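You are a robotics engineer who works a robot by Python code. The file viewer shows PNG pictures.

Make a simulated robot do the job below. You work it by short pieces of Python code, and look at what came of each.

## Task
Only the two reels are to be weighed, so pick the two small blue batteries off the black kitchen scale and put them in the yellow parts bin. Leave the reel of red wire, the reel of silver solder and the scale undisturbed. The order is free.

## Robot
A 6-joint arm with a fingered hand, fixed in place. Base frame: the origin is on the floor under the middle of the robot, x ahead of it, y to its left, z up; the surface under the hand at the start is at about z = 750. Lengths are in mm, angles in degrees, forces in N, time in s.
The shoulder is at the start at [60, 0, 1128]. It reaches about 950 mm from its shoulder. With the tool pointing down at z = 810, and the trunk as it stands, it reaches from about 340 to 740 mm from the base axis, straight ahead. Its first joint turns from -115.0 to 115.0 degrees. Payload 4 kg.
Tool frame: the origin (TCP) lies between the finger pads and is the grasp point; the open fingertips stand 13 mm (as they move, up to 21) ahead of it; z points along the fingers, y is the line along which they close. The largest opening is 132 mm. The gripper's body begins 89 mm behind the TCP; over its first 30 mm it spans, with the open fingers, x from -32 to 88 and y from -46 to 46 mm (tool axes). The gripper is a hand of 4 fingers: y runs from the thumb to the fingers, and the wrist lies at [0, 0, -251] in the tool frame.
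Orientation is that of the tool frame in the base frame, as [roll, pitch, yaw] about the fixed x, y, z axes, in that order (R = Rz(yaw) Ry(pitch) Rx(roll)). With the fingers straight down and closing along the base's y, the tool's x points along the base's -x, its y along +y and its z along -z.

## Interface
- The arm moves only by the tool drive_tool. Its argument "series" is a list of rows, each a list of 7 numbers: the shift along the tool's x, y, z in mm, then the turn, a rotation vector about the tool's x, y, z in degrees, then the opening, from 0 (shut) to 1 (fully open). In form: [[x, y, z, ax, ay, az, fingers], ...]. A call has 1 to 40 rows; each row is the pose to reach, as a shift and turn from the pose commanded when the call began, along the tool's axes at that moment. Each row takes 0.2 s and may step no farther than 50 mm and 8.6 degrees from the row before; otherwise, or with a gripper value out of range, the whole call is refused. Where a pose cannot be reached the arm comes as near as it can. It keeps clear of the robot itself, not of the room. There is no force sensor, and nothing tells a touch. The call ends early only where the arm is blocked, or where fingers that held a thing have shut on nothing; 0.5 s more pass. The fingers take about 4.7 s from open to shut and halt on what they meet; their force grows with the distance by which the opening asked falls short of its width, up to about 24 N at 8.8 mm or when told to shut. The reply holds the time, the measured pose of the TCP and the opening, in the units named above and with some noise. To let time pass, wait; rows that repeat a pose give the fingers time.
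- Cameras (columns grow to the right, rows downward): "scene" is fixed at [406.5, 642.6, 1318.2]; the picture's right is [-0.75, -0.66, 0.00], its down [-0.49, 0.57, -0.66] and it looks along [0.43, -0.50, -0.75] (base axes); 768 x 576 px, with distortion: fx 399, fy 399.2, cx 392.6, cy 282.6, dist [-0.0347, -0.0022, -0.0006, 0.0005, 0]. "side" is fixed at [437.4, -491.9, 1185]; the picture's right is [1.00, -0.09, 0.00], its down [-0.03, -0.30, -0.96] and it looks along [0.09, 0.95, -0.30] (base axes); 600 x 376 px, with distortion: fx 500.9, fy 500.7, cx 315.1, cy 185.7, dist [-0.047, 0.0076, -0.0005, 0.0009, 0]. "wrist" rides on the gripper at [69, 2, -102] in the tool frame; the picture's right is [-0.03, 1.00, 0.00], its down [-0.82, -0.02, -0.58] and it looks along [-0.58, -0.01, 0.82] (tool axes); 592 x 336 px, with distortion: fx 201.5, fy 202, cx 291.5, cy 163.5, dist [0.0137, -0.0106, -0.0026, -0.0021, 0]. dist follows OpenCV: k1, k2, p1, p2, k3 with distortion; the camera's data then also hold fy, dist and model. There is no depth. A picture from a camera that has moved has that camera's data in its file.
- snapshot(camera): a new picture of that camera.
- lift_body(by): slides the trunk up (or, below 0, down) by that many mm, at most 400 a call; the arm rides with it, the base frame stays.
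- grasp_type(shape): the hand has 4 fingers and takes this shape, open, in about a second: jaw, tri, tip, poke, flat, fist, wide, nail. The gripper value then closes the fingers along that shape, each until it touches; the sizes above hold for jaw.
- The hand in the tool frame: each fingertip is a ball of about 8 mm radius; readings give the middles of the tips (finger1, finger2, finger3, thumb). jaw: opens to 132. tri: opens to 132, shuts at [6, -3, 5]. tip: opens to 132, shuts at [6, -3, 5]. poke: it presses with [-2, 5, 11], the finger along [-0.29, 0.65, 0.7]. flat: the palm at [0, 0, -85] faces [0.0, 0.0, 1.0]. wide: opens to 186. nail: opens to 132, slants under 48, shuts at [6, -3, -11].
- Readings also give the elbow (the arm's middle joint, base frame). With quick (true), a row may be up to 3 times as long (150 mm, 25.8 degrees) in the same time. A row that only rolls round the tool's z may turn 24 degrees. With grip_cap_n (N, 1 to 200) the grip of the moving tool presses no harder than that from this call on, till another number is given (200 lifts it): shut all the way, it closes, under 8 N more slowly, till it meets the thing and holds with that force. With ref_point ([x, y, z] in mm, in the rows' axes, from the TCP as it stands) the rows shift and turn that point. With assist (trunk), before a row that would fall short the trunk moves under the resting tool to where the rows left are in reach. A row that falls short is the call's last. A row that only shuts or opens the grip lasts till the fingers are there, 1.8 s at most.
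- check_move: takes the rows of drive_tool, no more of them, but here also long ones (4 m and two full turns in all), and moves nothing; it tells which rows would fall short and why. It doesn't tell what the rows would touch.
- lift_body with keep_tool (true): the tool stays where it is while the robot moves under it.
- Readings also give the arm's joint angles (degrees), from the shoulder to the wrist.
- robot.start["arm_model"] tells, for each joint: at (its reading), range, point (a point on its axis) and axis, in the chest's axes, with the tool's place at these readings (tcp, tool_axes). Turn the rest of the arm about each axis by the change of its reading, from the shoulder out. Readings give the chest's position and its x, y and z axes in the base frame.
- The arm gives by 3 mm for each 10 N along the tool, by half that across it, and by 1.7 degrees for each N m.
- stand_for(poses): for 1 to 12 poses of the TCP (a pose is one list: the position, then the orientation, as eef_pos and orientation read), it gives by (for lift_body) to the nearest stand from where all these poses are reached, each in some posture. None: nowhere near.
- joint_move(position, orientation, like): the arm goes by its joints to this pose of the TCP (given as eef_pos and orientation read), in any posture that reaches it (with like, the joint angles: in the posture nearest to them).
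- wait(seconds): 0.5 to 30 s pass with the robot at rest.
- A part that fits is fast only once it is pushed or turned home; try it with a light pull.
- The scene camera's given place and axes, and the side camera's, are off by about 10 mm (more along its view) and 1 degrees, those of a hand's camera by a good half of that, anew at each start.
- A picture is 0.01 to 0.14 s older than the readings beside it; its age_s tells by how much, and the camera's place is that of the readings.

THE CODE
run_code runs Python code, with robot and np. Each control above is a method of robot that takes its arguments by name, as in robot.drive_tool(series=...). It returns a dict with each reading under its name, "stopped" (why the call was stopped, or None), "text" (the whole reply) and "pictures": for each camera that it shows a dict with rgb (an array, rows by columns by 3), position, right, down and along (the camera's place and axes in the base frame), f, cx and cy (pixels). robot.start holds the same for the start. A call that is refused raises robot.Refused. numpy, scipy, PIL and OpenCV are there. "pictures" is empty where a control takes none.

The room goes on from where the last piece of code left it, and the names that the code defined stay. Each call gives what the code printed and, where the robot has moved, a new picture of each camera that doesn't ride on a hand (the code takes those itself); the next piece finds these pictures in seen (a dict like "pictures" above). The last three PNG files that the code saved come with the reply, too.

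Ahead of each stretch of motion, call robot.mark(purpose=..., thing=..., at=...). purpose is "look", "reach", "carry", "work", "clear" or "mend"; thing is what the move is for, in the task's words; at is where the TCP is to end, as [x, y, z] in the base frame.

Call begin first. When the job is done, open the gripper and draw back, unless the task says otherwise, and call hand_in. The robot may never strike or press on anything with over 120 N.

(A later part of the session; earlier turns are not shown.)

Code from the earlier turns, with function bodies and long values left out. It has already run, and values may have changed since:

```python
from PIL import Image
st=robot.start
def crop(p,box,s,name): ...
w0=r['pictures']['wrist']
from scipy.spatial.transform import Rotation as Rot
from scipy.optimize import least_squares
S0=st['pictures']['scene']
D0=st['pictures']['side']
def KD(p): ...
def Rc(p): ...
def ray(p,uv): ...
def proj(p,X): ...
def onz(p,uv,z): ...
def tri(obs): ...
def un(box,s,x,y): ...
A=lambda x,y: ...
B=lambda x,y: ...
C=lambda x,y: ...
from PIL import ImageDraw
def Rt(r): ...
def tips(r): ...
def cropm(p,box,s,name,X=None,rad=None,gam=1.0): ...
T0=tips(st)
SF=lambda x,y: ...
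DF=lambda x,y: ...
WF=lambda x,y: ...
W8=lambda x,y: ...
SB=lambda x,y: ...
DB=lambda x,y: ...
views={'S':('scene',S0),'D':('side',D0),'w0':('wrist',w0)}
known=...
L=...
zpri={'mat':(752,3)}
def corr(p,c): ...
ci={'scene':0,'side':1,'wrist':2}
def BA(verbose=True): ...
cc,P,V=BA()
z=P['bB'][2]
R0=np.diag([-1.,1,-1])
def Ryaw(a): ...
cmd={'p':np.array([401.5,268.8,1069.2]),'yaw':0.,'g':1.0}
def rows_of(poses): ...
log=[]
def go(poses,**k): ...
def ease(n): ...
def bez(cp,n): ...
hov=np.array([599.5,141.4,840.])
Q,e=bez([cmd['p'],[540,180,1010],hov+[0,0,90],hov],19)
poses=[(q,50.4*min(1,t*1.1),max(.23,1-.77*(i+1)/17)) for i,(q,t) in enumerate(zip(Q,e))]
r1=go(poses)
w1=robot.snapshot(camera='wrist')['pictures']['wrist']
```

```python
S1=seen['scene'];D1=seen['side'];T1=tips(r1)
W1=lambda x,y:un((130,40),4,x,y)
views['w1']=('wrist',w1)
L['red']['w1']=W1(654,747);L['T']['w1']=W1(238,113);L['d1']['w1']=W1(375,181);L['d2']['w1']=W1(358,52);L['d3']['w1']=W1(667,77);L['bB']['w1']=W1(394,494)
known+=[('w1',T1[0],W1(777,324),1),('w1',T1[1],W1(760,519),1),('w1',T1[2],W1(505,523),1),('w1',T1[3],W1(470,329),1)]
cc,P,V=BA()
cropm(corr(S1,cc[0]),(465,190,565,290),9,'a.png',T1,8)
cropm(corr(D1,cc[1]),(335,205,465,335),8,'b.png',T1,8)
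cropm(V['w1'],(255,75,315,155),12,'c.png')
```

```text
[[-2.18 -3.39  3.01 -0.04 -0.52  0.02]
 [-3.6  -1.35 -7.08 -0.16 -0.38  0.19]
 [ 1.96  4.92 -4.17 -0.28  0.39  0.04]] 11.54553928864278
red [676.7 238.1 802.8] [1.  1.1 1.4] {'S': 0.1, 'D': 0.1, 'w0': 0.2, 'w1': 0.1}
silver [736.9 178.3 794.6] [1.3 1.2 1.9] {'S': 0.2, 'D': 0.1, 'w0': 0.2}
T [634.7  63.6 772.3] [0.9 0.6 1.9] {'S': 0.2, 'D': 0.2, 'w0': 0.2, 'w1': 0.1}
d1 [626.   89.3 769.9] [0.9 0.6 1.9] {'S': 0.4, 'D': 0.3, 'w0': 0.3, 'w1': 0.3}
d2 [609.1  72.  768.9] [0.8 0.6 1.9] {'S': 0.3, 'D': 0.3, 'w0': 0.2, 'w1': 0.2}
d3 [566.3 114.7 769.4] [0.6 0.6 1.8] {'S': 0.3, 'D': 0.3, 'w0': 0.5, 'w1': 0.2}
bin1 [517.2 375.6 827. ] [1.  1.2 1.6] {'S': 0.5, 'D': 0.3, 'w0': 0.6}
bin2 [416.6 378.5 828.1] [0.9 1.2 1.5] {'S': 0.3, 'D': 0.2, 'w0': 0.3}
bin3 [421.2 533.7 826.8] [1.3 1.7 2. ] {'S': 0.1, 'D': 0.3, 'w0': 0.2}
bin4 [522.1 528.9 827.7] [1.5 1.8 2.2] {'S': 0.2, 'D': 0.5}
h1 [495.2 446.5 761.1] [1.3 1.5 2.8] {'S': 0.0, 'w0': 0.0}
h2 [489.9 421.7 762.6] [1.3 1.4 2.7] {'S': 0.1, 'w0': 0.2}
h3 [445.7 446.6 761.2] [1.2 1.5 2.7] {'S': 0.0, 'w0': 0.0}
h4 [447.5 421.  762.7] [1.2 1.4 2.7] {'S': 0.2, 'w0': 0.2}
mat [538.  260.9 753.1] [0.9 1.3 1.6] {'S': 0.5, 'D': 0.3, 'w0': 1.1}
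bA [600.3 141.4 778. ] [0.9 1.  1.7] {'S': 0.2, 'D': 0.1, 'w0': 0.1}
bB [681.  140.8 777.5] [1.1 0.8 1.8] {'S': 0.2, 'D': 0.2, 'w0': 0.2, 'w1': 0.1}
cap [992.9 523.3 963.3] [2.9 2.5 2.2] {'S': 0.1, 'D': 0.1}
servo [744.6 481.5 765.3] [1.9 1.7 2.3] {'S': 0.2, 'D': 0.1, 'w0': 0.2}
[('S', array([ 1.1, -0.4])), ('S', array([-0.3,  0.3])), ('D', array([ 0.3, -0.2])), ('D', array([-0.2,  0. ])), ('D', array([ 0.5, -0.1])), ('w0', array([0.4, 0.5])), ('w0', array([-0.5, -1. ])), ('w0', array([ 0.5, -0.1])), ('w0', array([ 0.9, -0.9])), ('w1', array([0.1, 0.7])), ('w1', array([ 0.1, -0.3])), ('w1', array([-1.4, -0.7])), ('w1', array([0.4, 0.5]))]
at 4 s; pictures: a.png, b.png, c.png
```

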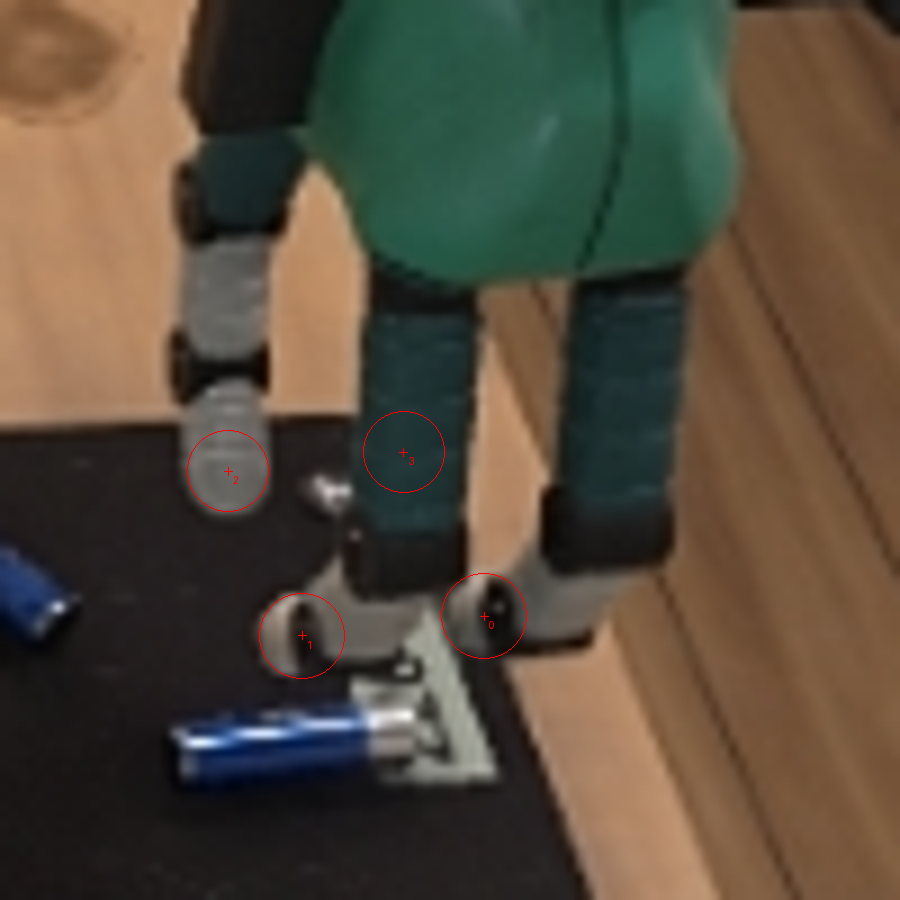

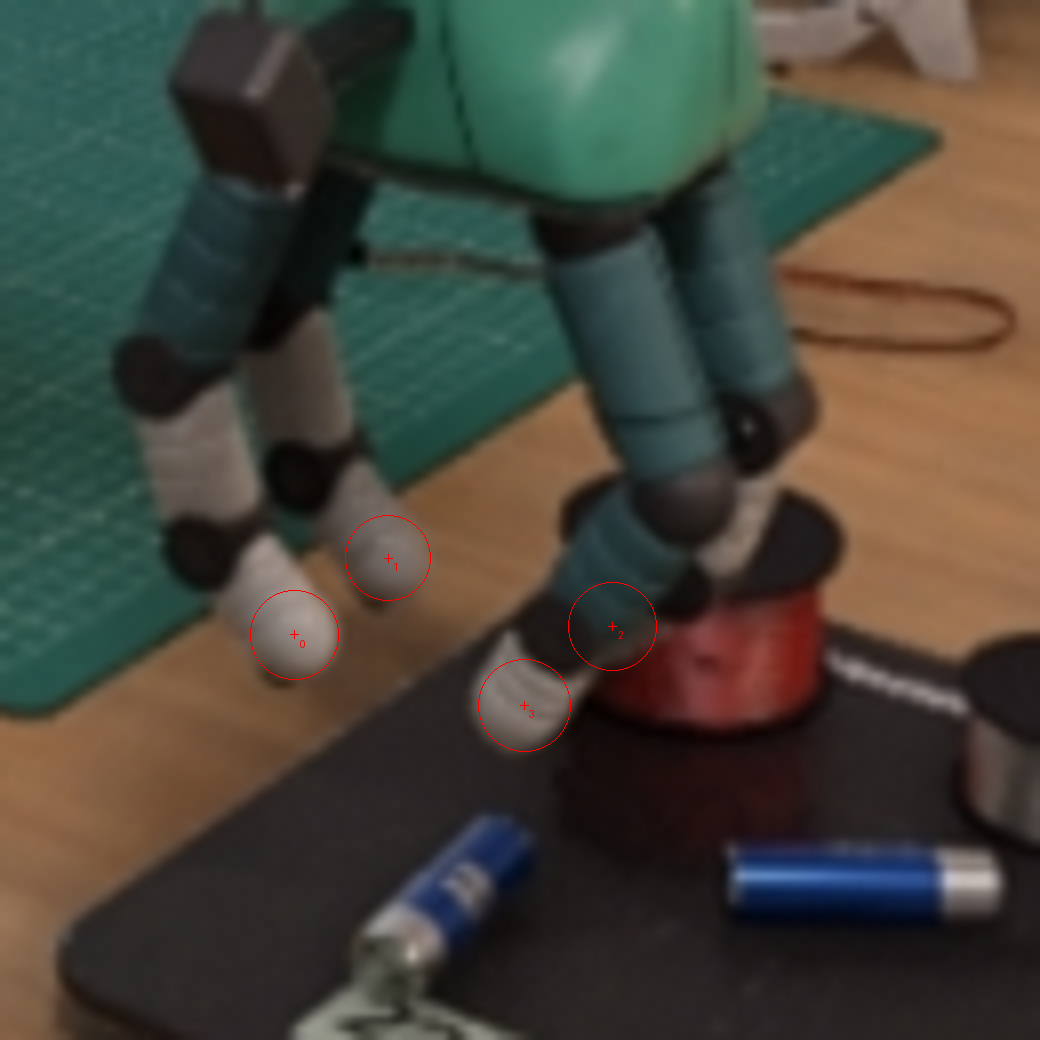

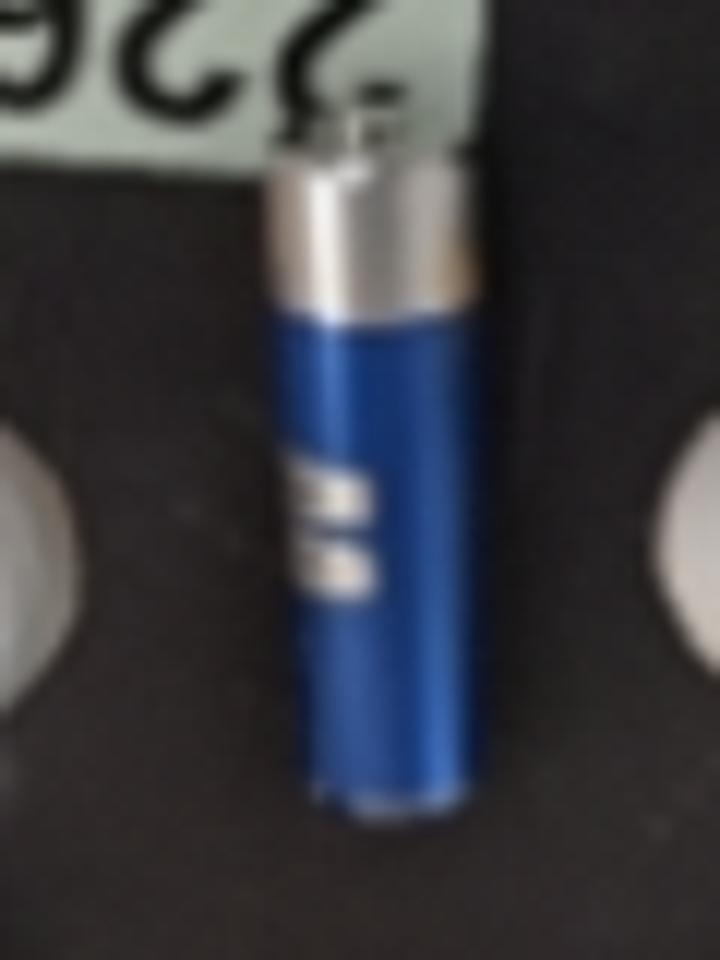

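```python
S1F=lambda x,y:un((465,190),9,x,y); D1F=lambda x,y:un((335,205),8,x,y); WB=lambda x,y:un((255,75),12,x,y)
known+=[('S',T1[2],S1F(226,476),.6),('S',T1[1],S1F(299,634),.6),('S',T1[0],S1F(485,615),.6),
('D',T1[0],D1F(295,634),.6),('D',T1[1],D1F(388,558),.6),('D',T1[3],D1F(520,706),.6)]
cc,P,V=BA()
zs=np.mean([P[k][2] for k in('d1','d2','d3')]);print(zs)
w=V['w1']
for nm,uv,z in [('top near',(372,178),zs+14.2),('top far',(390,818),zs+14.2),('L',(265,200),zs+7.1),('R',(480,200),zs+7.1),('L2',(298,760),zs+7.1),('R2',(486,760),zs+7.1)]:
    X=onz(w,WB(*uv),z);print(nm,X.round(1),((X-r1['eef_pos'])@Rt(r1)).round(1))
```

```text
[[-1.9  -3.23  3.13 -0.02 -0.53  0.03]
 [-3.18 -1.19 -7.25 -0.15 -0.41  0.18]
 [ 1.95  4.91 -4.24 -0.29  0.38  0.03]] 12.585627353762353
red [676.7 238.  802.9] [0.8 0.9 0.9] {'S': 0.1, 'D': 0.1, 'w0': 0.2, 'w1': 0.1}
silver [736.8 178.2 794.7] [1.  1.1 1.1] {'S': 0.1, 'D': 0.1, 'w0': 0.2}
T [634.8  63.5 772.3] [0.7 0.6 1. ] {'S': 0.2, 'D': 0.2, 'w0': 0.2, 'w1': 0.1}
d1 [626.   89.2 769.9] [0.6 0.6 1. ] {'S': 0.3, 'D': 0.3, 'w0': 0.3, 'w1': 0.4}
d2 [609.2  71.9 769. ] [0.6 0.5 1. ] {'S': 0.3, 'D': 0.3, 'w0': 0.3, 'w1': 0.2}
d3 [566.3 114.6 769.4] [0.5 0.6 1. ] {'S': 0.3, 'D': 0.3, 'w0': 0.5, 'w1': 0.2}
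bin1 [517.1 375.5 827.1] [1.  1.  1.3] {'S': 0.5, 'D': 0.3, 'w0': 0.6}
bin2 [416.5 378.4 828.1] [0.9 1.1 1.3] {'S': 0.3, 'D': 0.2, 'w0': 0.3}
bin3 [421.2 533.5 826.9] [1.2 1.5 1.8] {'S': 0.1, 'D': 0.4, 'w0': 0.2}
bin4 [522.  528.7 827.8] [1.4 1.5 2. ] {'S': 0.2, 'D': 0.5}
h1 [495.2 446.3 761.2] [1.3 1.2 2.6] {'S': 0.0, 'w0': 0.0}
h2 [489.8 421.5 762.7] [1.2 1.2 2.5] {'S': 0.1, 'w0': 0.2}
h3 [445.7 446.5 761.2] [1.2 1.3 2.5] {'S': 0.0, 'w0': 0.0}
h4 [447.4 420.9 762.8] [1.2 1.2 2.5] {'S': 0.2, 'w0': 0.2}
mat [538.  260.8 753.1] [0.9 1.1 1.2] {'S': 0.6, 'D': 0.3, 'w0': 1.1}
bA [600.3 141.2 778. ] [0.8 1.  1. ] {'S': 0.2, 'D': 0.1, 'w0': 0.1}
bB [681.  140.7 777.6] [0.8 0.7 1. ] {'S': 0.2, 'D': 0.2, 'w0': 0.2, 'w1': 0.1}
cap [992.6 523.1 963.5] [2.3 2.1 2. ] {'S': 0.1, 'D': 0.1}
servo [744.4 481.3 765.5] [1.8 1.3 1.9] {'S': 0.2, 'D': 0.1, 'w0': 0.2}
[('S', array([ 0.9, -0.5])), ('S', array([-0.4,  0.3])), ('D', array([ 0.3, -0.2])), ('D', array([-0.3,  0. ])), ('D', array([ 0.5, -0.1])), ('w0', array([0.5, 0.5])), ('w0', array([-0.4, -1. ])), ('w0', array([ 0.5, -0.1])), ('w0', array([ 0.9, -0.9])), ('w1', array([0.2, 0.7])), ('w1', array([ 0.2, -0.3])), ('w1', array([-1.4, -0.7])), ('w1', array([0.5, 0.5])), ('S', array([ 0.2, -0.5])), ('S', array([0.3, 0.3])), ('S', array([-0.1,  0.2])), ('D', array([-0.1,  0.1])), ('D', array([-0.1,  0. ])), ('D', array([ 0.5, -0.1]))]
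769.4324616846301
top near [585.7 123.5 783.6] [22.7 -0.5 55.8]
top far [616.9 160.2 783.6] [-25.5  -1.   55.8]
L [593.7 121.1 776.5] [19.4 -8.2 62.9]
R [582.5 130.9 776.5] [19.1  6.7 62.9]
L2 [621.7 154.4 776.5] [-24.1  -8.4  62.9]
R2 [610.4 164.3 776.5] [-24.4   6.6  62.9]
at 4 s; pictures: none, as the robot has not moved
```

```python
gA=np.array([601.1,141.9,783.3])
robot.mark(purpose='reach',thing='small blue battery (the one by the display)',at=gA.tolist())
Q,e=bez([cmd['p'],[*gA[:2],820],gA],6)
r2=go([(q,50.4,.23) for q in Q])
w2=robot.snapshot(camera='wrist')['pictures']['wrist']
cropm(corr(w2,cc[2]),(130,40,450,300),4,'a.png')
D2=robot.snapshot(camera='side')['pictures']['side']
cropm(corr(D2,cc[1]),(335,250,465,370),8,'b.png')
```

```text
time_s: 5.9
eef_pos: [602.6, 141.5, 783.8]
orientation: [-180.0, 0.0, -129.7]
width: 31.2
shape: jaw
fingertips: [[17.7, 23.4, 4.8], [-18.2, 23.0, 4.7], [-17.7, -23.1, 4.9], [18.2, -22.5, 4.5]]
joint angles: [-14.7, 63.7, 0.0, 83.5, 0.1, 32.8, -125.7]
elbow: [413.6, 91.6, 1266.3]
joints allow a turn about the tool's z of: [290.0, -40.0]
trunk travel left (down, up): [-835.0, 155.0]
chest position: [1.0, 0.3, 1128.4]
chest axes: [[1.0, 0.0, -0.0001], [0.0, 1.0, 0.0], [0.0001, 0.0, 1.0]]
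stopped: None
at 6 s; pictures: scene, side, a.png, b.png
```

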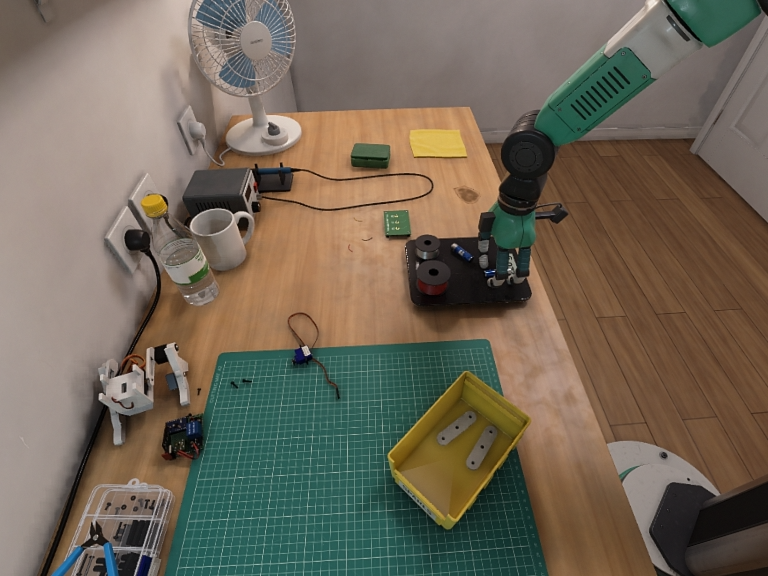

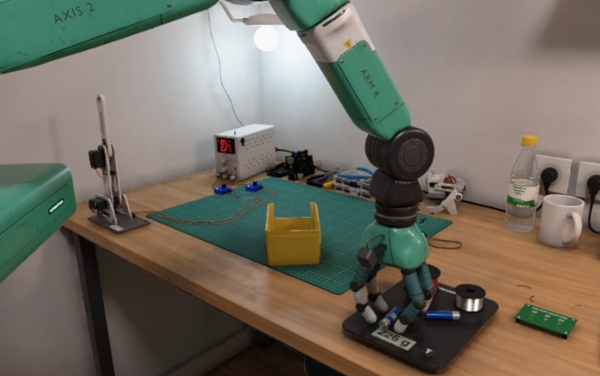

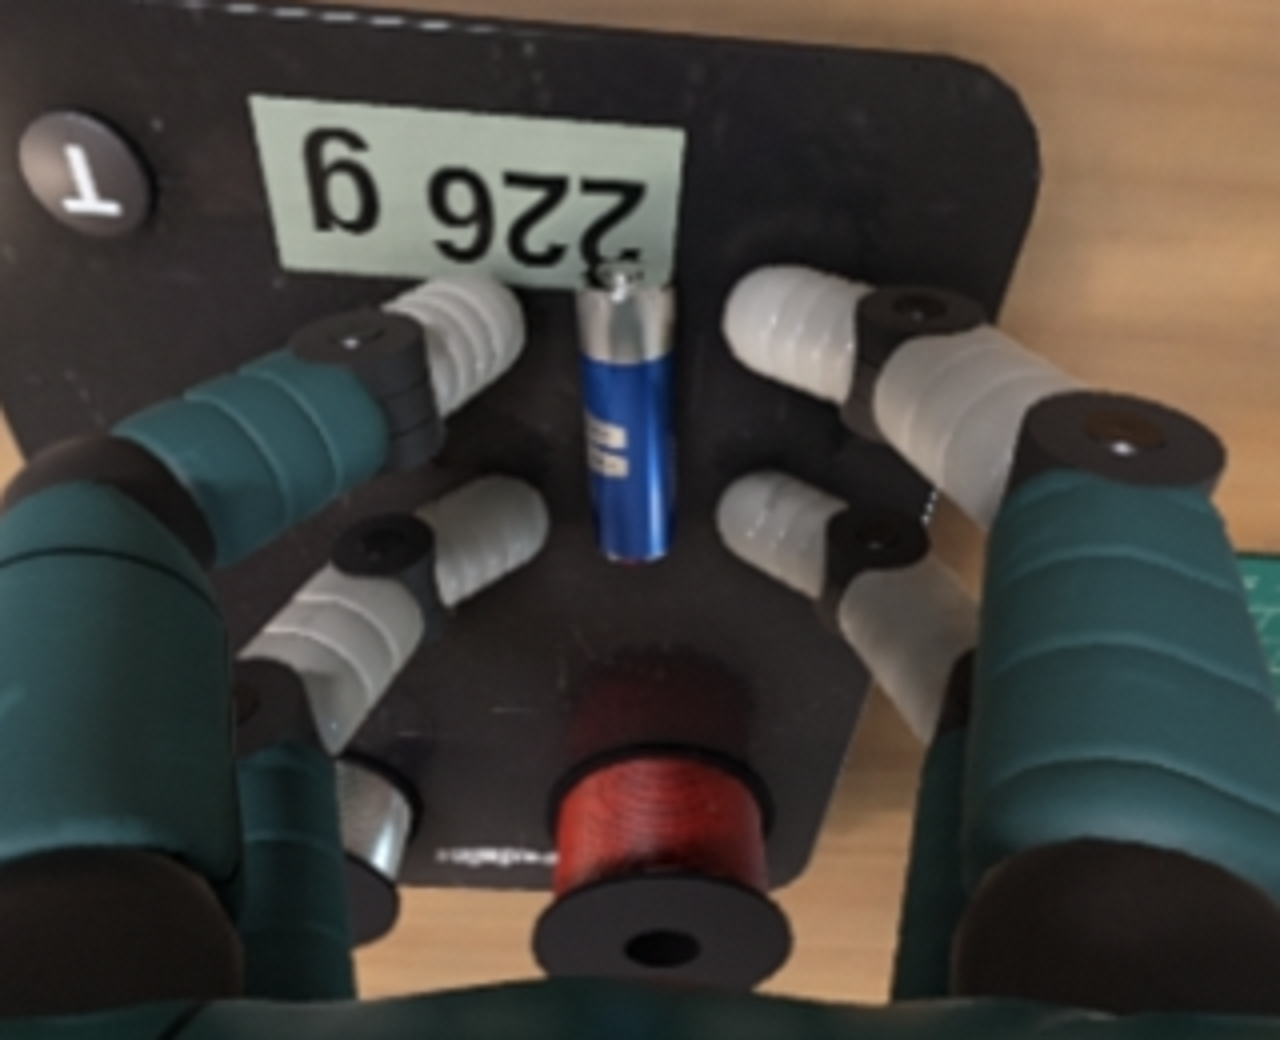

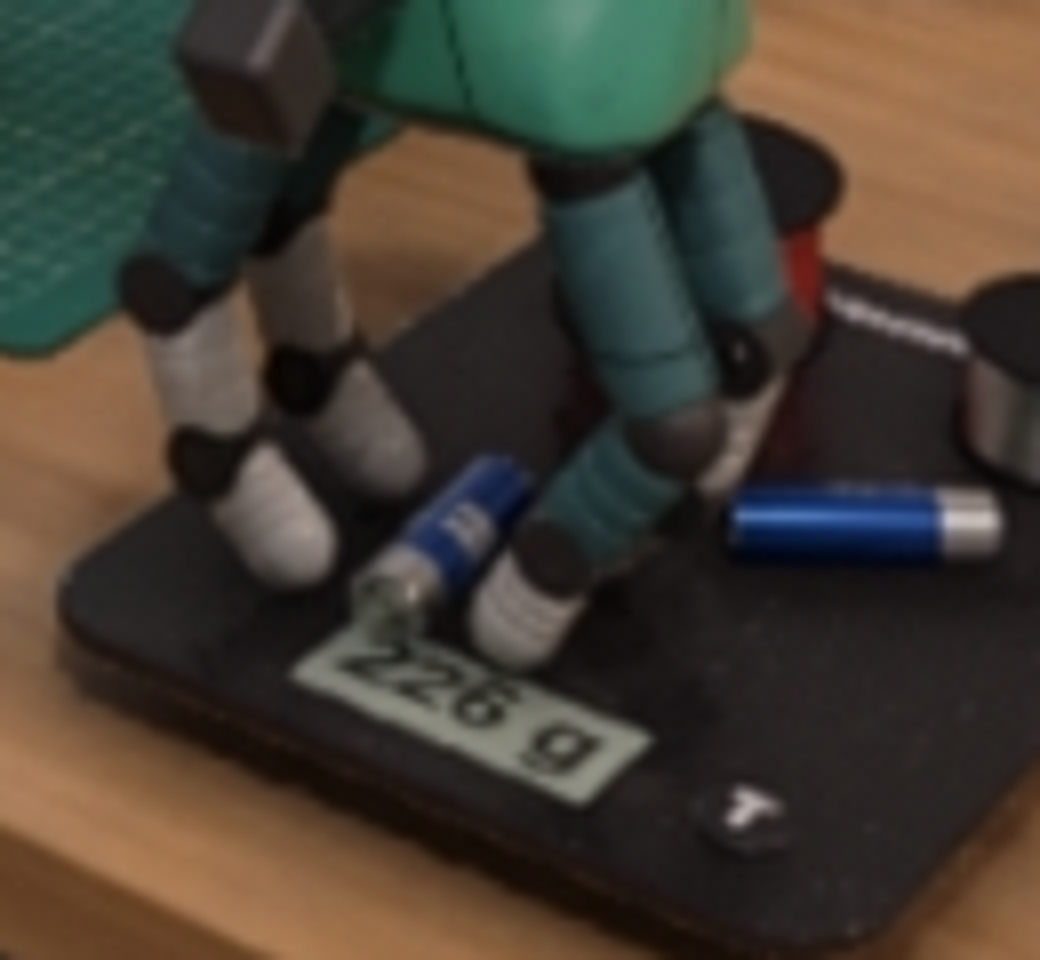

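```python
views['w2']=('wrist',w2)
L['red']['w2']=W1(662,948);L['T']['w2']=W1(84,180);L['d1']['w2']=W1(282,268);L['d2']['w2']=W1(248,96);L['d3']['w2']=W1(686,129)
cc,P,V=BA(False)
print(cc.round(2));print({k:P[k].round(1) for k in('d1','d2','d3','bA','bB','red','silver')})
print(w2['position'],w1['position'],w0['position'])
print(tips(r2))
```

```text
[[-0.53 -3.31  4.23  0.02 -0.62  0.12]
 [-3.52 -0.45 -6.41 -0.08 -0.38  0.13]
 [ 1.94  4.5  -3.8  -0.4   0.37  0.06]]
{'d1': array([626. ,  89.4, 770.4]), 'd2': array([609.3,  72.3, 769.4]), 'd3': array([566.5, 114.9, 769.8]), 'bA': array([600.4, 141.4, 778.4]), 'bB': array([680.8, 140.7, 778. ]), 'red': array([676.5, 237.8, 803.8]), 'silver': array([736.7, 178.1, 795.3])}
[555.5  89.7 887. ] [553.6  88.9 941.7] [ 331.9  270.2 1171.4]
[[573.28986004 142.82879481 779.        ]
 [596.52938451 170.1947317  779.1       ]
 [631.67932009 140.36283554 778.9       ]
 [608.28591571 113.1246522  779.3       ]]
at 6 s; pictures: none, as the robot has not moved
```

```python
gA2=gA+[0,0,-0.7]
robot.mark(purpose='reach',thing='small blue battery (the one by the display)',at=gA2.tolist())
r3=go([(gA2,50.4,.19),(gA2,50.4,0.)],grip_cap_n=8)
w3=robot.snapshot(camera='wrist')['pictures']['wrist']
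cropm(corr(w3,cc[2]),(130,40,450,300),4,'a.png')
D3=robot.snapshot(camera='side')['pictures']['side']
cropm(corr(D3,cc[1]),(335,250,465,370),8,'b.png')
```

```text
time_s: 7.6
eef_pos: [602.0, 141.5, 782.0]
orientation: [-180.0, 0.0, -129.7]
width: 10.4
shape: jaw
fingertips: [[17.6, 12.5, 4.9], [-17.6, 12.1, 5.4], [-17.8, -13.1, 4.7], [17.6, -13.2, 5.2]]
joint angles: [-14.6, 63.8, 0.0, 83.5, 0.1, 32.7, -125.7]
elbow: [412.7, 92.3, 1267.9]
joints allow a turn about the tool's z of: [290.0, -40.0]
trunk travel left (down, up): [-835.0, 155.0]
chest position: [0.8, 0.3, 1128.4]
chest axes: [[1.0, 0.0, 0.0001], [0.0, 1.0, 0.0], [-0.0001, 0.0, 1.0]]
stopped: None
at 8 s; pictures: scene, side, a.png, b.png
```

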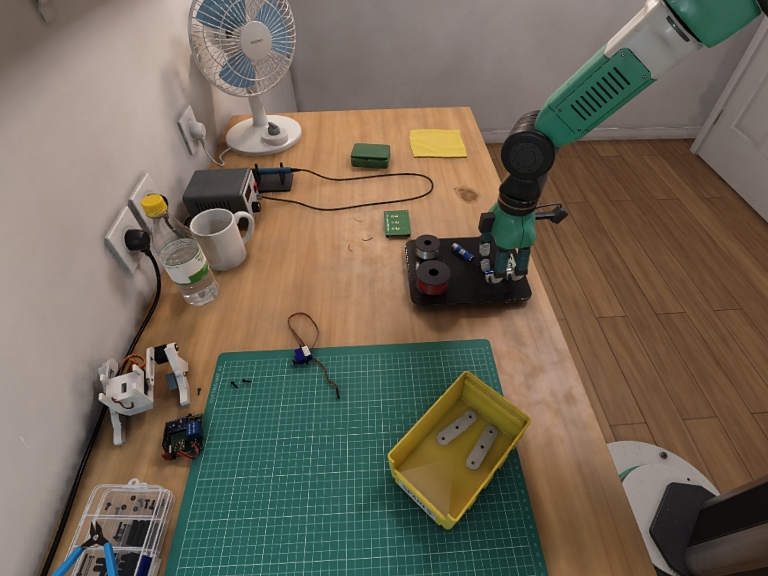

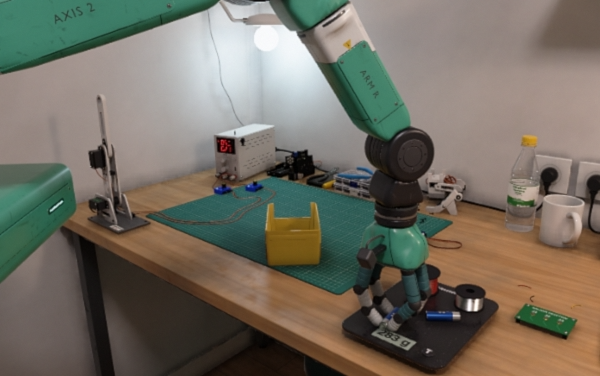

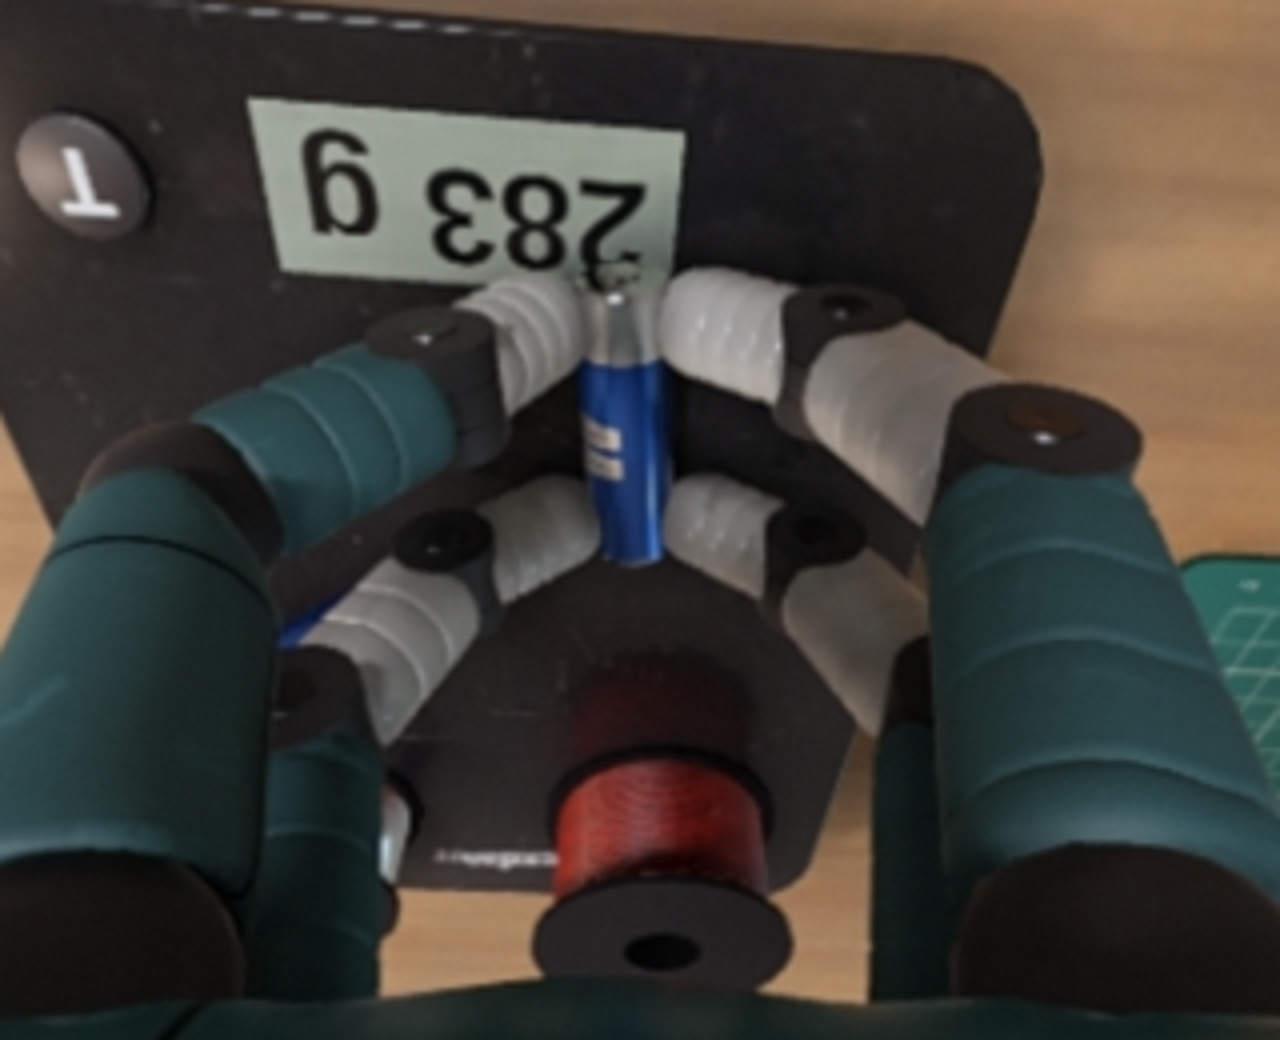

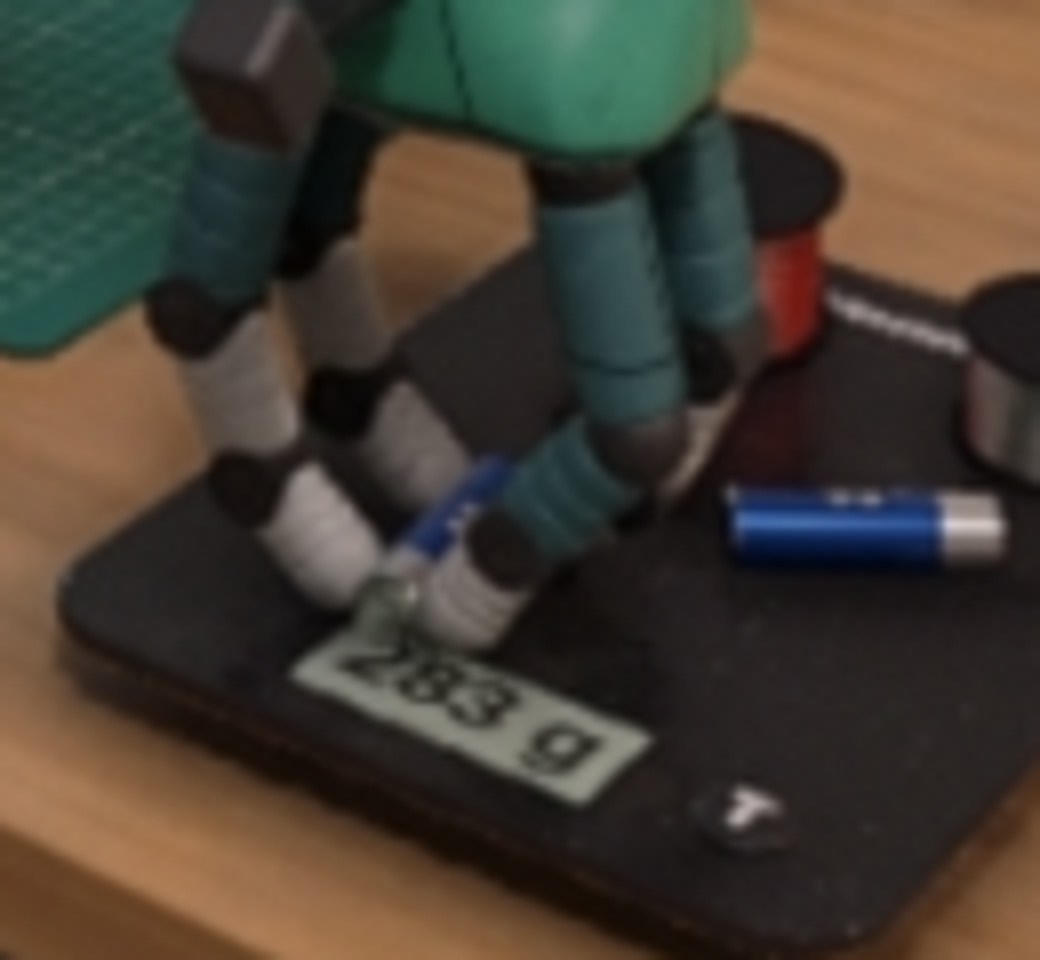

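```python
w=corr(w3,cc[2]);R=Rt(r3);p=np.array(r3['eef_pos'])
for nm,uv,x in [('f dist',(843,312),27),('f mid',(1045,425),28),('f mid out',(1140,440),28),('f dist out',(905,322),27),('t dist',(428,335),27),('t mid out',(85,480),20)]:
    o,v=ray(w,W1(*uv));o=R.T@(o-p);v=R.T@v;print(nm,(o+v*(x-o[0])/v[0]).round(1))
print('front wall top',tri([(V['S'],SB(103,575)),(V['D'],DB(595,292))]),tri([(V['S'],SB(350,822)),(V['D'],DB(262,300))]))
for z in (755,757,760):
  print(z,[onz(V['S'],SB(*uv),z).round(1) for uv in [(430,217),(686,418),(128,584),(362,800),(330,448),(475,572)]],[onz(V['w0'],WF(*uv),z).round(1) for uv in [(1243,90),(1215,170),(1100,231),(1000,231)]])
print([onz(V['D'],DB(*uv),753).round(1) for uv in [(215,725),(668,715)]])
cropm(V['w0'],(335,60,460,145),9,'a.png')
cropm(V['S'],(375,355,545,540),6,'b.png',gam=.7)
```

```text
f dist [ 27.   28.8 -10.5]
f mid [ 28.   42.2 -41.3]
f mid out [ 28.   49.9 -44.4]
f dist out [ 27.   35.8 -14.1]
t dist [ 27.  -24.2 -14.6]
t mid out [ 20.  -58.8 -35.2]
front wall top (array([512.2, 527.7, 794.5]), [0.9, 0.9]) (array([432.1, 531.2, 794.3]), [0.1, 0.1])
755 [array([512.7, 377.9, 755. ]), array([423.5, 380.2, 755. ]), array([512.4, 516.6, 755. ]), array([434.6, 517.2, 755. ]), array([493.8, 452.4, 755. ]), array([444.6, 453.2, 755. ])] [array([444.1, 530.5, 755. ]), array([484.3, 529.8, 755. ]), array([516.8, 477.1, 755. ]), array([515.3, 421.5, 755. ])]
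757 [array([512.3, 378.8, 757. ]), array([423.4, 381.1, 757. ]), array([512.1, 517.1, 757. ]), array([434.5, 517.6, 757. ]), array([493.5, 453. , 757. ]), array([444.5, 453.9, 757. ])] [array([443.5, 529.3, 757. ]), array([483.6, 528.6, 757. ]), array([515.9, 476.1, 757. ]), array([514.4, 420.8, 757. ])]
760 [array([511.8, 380.2, 760. ]), array([423.3, 382.5, 760. ]), array([511.5, 517.7, 760. ]), array([434.4, 518.2, 760. ]), array([493., 454., 760.]), array([444.3, 454.9, 760. ])] [array([442.7, 527.4, 760. ]), array([482.5, 526.8, 760. ]), array([514.6, 474.7, 760. ]), array([513.1, 419.7, 760. ])]
[array([419.3, 384.6, 753. ]), array([516.6, 380.2, 753. ])]
at 8 s; pictures: a.png, b.png
```

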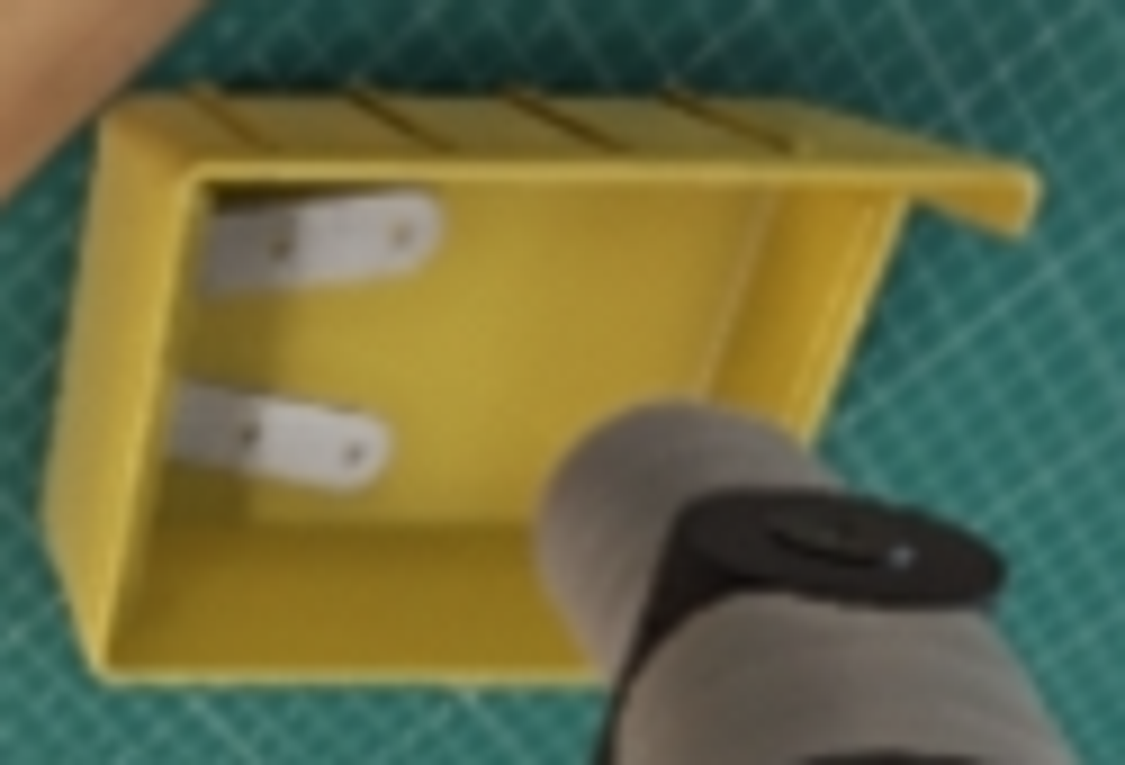

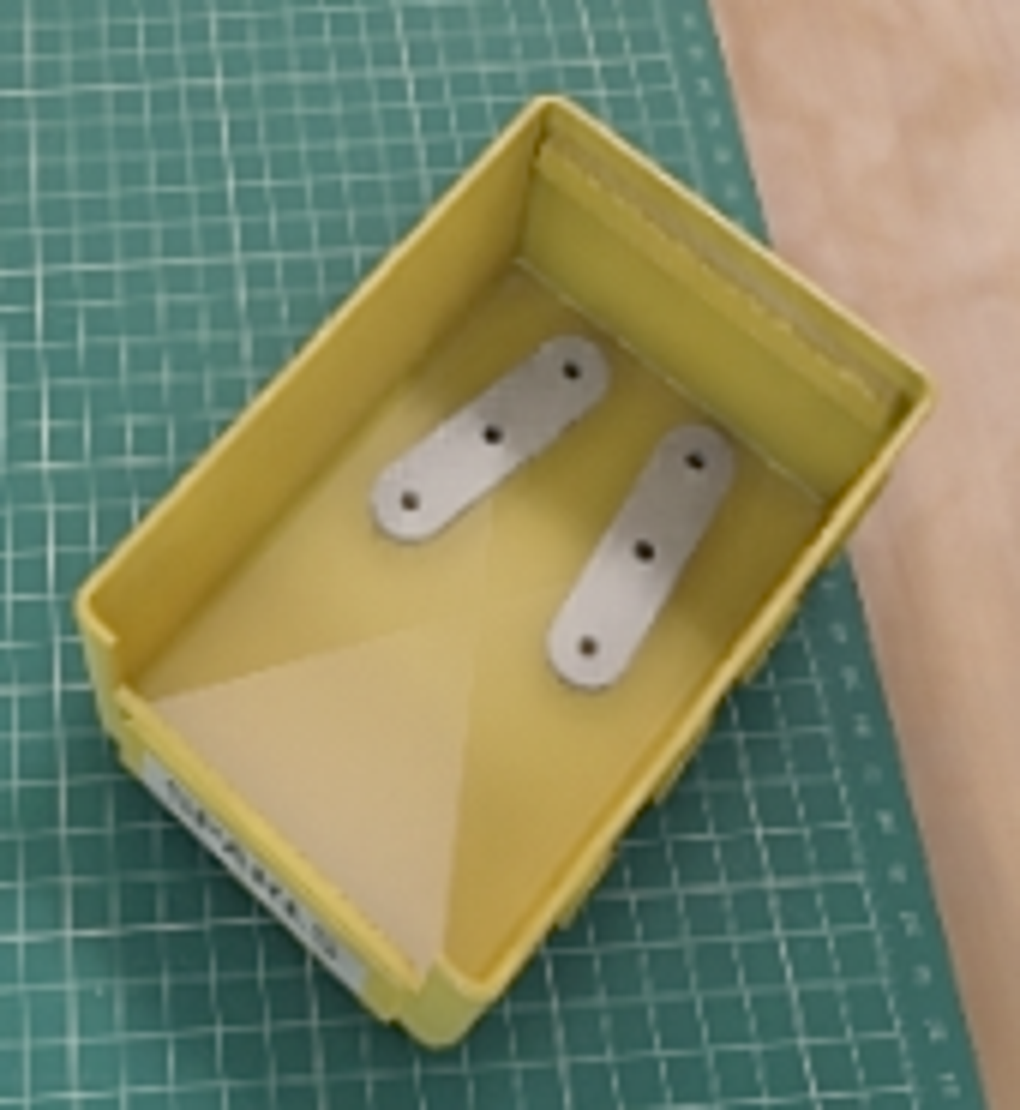

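```python
hb=np.array([470.5,474.,858.])
p0=cmd['p'].copy()
Q,e=bez([p0,p0+[0,0,110],p0+[-20,40,135],hb+[25,-70,60],hb+[0,0,50],hb],18)
def sm(t): t=np.clip(t,0,1);return t*t*(3-2*t)
poses=[(q,50.4+(-1.8-50.4)*sm((t-.1)/.8),0.) for q,t in zip(Q,e)]
print(np.c_[Q,[p[1] for p in poses]].round(1))
assert np.abs(np.diff([p[1] for p in poses])).max()<8.6
robot.mark(purpose='carry',thing='small blue battery, to the yellow parts bin',at=[470.5,475,771])
r4=go(poses)
w4=robot.snapshot(camera='wrist')['pictures']['wrist']
cropm(corr(w4,cc[2]),(110,10,470,290),4,'a.png',[P[k] for k in('bin1','bin2','bin3','bin4','h1','h2','h3','h4')])
```

```text
[[601.1 141.9 786.6  50.4]
 [600.9 142.3 798.   50.4]
 [600.1 144.1 815.6  50.4]
 [597.5 149.9 838.   50.2]
 [591.4 164.  861.2  48.6]
 [581.7 187.6 879.7  45. ]
 [569.6 217.2 892.3  39.4]
 [556.5 250.  900.3  32.3]
 [543.  284.3 905.   24.3]
 [529.5 318.8 907.3  16.3]
 [516.4 352.6 907.3   9.2]
 [504.1 384.7 905.4   3.6]
 [492.9 414.  901.5  -0. ]
 [483.3 439.4 895.1  -1.6]
 [475.9 459.3 885.5  -1.8]
 [471.7 470.8 872.8  -1.8]
 [470.6 473.8 862.   -1.8]
 [470.5 474.  858.   -1.8]]
time_s: 10.3
eef_pos: [518.5, 346.3, 905.9]
orientation: [180.0, 0.1, -169.3]
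width: 0.0
shape: jaw
fingertips: [[18.4, 4.8, 4.5], [-18.1, 5.5, 4.9], [-18.3, -5.8, 6.2], [18.2, -6.8, 5.2]]
joint angles: [-37.1, 52.2, 0.0, 81.4, -0.1, 46.2, -63.5]
elbow: [323.6, 199.9, 1337.5]
joints allow a turn about the tool's z of: [230.0, -110.0]
trunk travel left (down, up): [-835.0, 155.0]
chest position: [1.0, 0.2, 1128.4]
chest axes: [[1.0, 0.0001, -0.0001], [-0.0001, 1.0, 0.0001], [0.0001, -0.0001, 1.0]]
stopped in row 11: the held thing left the tool; the commanded pose is now the measured one
stopped: stopped in row 11: the held thing left the tool; the commanded pose is now the measured one
at 10 s; pictures: scene, side, a.png
```

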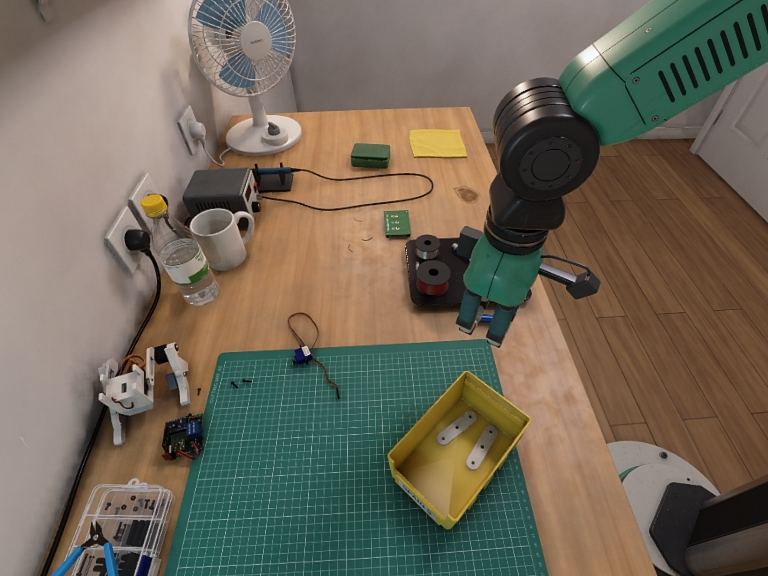

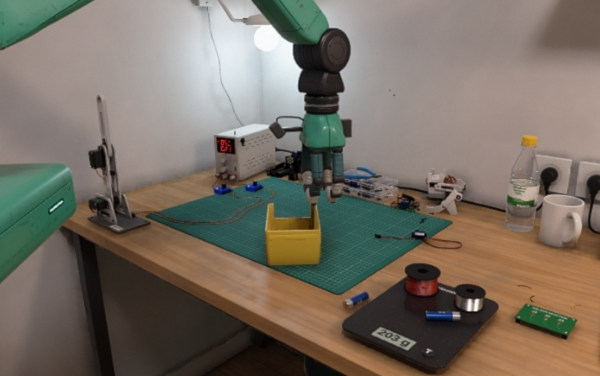

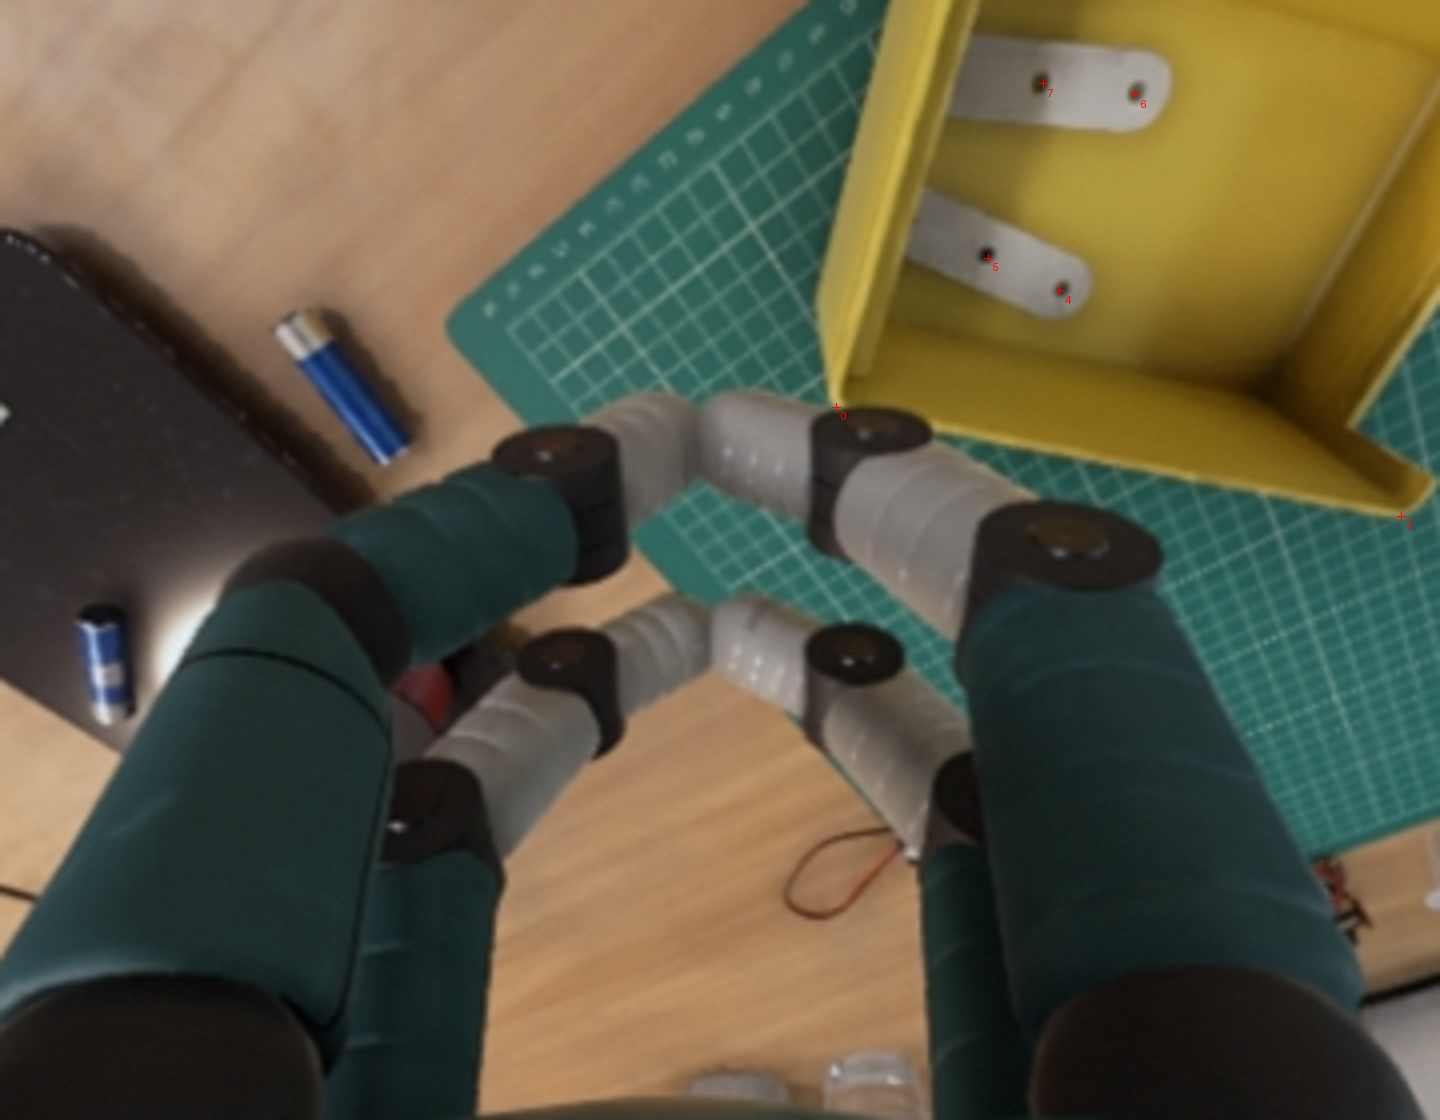

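```python
cmd.update(p=np.array(r4['eef_pos']),yaw=r4['orientation'][2]+180,g=0.)
S4=seen['scene'];D4=seen['side']
rr=robot.snapshot(camera='wrist');w4b=rr['pictures']['wrist'];print(rr['text'])
cropm(corr(w4b,cc[2]),(110,50,270,170),8,'a.png')
cropm(corr(D4,cc[1]),(320,250,510,376),6,'b.png')
cropm(corr(S4,cc[0]),(395,220,545,360),7,'c.png')
W4=lambda x,y:un((110,10),4,x,y)
views['w4']=('wrist',w4)
for k,uv in {'h1':(1062,289),'h2':(987,255),'h3':(1137,92),'h4':(1040,83),'bin1':(838,402),'bin4':(1404,512),'mat':(446,324)}.items(): L[k]['w4']=W4(*uv)
cc,P,V=BA()
```

```text
taken
[[-0.42 -2.26  3.88  0.05 -0.63 -0.05]
 [-1.56 -1.3  -6.55 -0.15 -0.53  0.12]
 [ 1.94  4.72 -3.86 -0.33  0.37 -0.07]] 18.70787304785677
red [676.3 238.  803.6] [0.7 0.8 0.8] {'S': 0.2, 'D': 0.3, 'w0': 0.2, 'w1': 0.5, 'w2': 0.6}
silver [736.7 178.5 795.1] [0.9 1.  1.1] {'S': 0.2, 'D': 0.1, 'w0': 0.3}
T [635.   63.9 772.8] [0.6 0.5 0.9] {'S': 0.3, 'D': 0.1, 'w0': 0.2, 'w1': 0.4, 'w2': 0.3}
d1 [626.2  89.4 770.4] [0.6 0.4 0.9] {'S': 0.3, 'D': 0.2, 'w0': 0.3, 'w1': 0.7, 'w2': 0.3}
d2 [609.5  72.2 769.4] [0.5 0.5 1. ] {'S': 0.4, 'D': 0.4, 'w0': 0.3, 'w1': 0.4, 'w2': 0.5}
d3 [566.6 114.8 769.8] [0.4 0.5 1. ] {'S': 0.4, 'D': 0.2, 'w0': 0.5, 'w1': 0.4, 'w2': 0.3}
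bin1 [516.4 375.2 827.2] [0.6 0.6 1.2] {'S': 0.3, 'D': 0.5, 'w0': 0.9, 'w4': 0.3}
bin2 [416.4 378.  828.3] [0.7 0.9 1.3] {'S': 0.3, 'D': 0.3, 'w0': 0.2}
bin3 [420.7 532.7 827. ] [0.8 1.2 1.7] {'S': 0.1, 'D': 0.4, 'w0': 0.3}
bin4 [521.  528.2 828. ] [0.8 1.2 1.3] {'S': 0.0, 'D': 0.6, 'w4': 0.3}
h1 [494.7 445.9 762.1] [0.7 0.9 1.9] {'S': 0.0, 'w0': 0.2, 'w4': 0.1}
h2 [489.5 420.8 762.4] [0.7 0.8 2. ] {'S': 0.1, 'w0': 0.4, 'w4': 0.2}
h3 [445.3 445.9 761.7] [0.7 0.9 1.9] {'S': 0.0, 'w0': 0.1, 'w4': 0.1}
h4 [447.5 420.  762.1] [0.7 0.8 1.9] {'S': 0.1, 'w0': 0.4, 'w4': 0.2}
mat [538.3 262.  753. ] [0.7 0.8 1.1] {'S': 1.4, 'D': 0.5, 'w0': 0.5, 'w4': 0.7}
bA [600.4 141.4 778.4] [0.8 0.9 1. ] {'S': 0.2, 'D': 0.1, 'w0': 0.2}
bB [680.9 140.8 777.9] [0.8 0.6 1. ] {'S': 0.1, 'D': 0.1, 'w0': 0.3, 'w1': 0.0}
cap [991.1 523.5 963.6] [2.  1.8 1.7] {'S': 0.1, 'D': 0.1}
servo [743.5 481.2 765.9] [1.4 1.2 1.7] {'S': 0.1, 'D': 0.1, 'w0': 0.2}
[('S', array([ 0.6, -0.8])), ('S', array([-0.6, -0. ])), ('D', array([ 0.2, -0.3])), ('D', array([-0.3, -0.1])), ('D', array([ 0.6, -0.2])), ('w0', array([0.2, 0.3])), ('w0', array([-0.7, -1. ])), ('w0', array([1. , 0.1])), ('w0', array([ 1.2, -0.6])), ('w1', array([0.4, 0.8])), ('w1', array([ 0.2, -0.1])), ('w1', array([-1.4, -0.6])), ('w1', array([0.5, 0.5])), ('S', array([ 0.2, -0.5])), ('S', array([0.3, 0.3])), ('S', array([-0.1,  0.2])), ('D', array([-0.2,  0.3])), ('D', array([-0.1,  0.2])), ('D', array([0.4, 0.2]))]
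at 11 s; pictures: a.png, b.png, c.png
```

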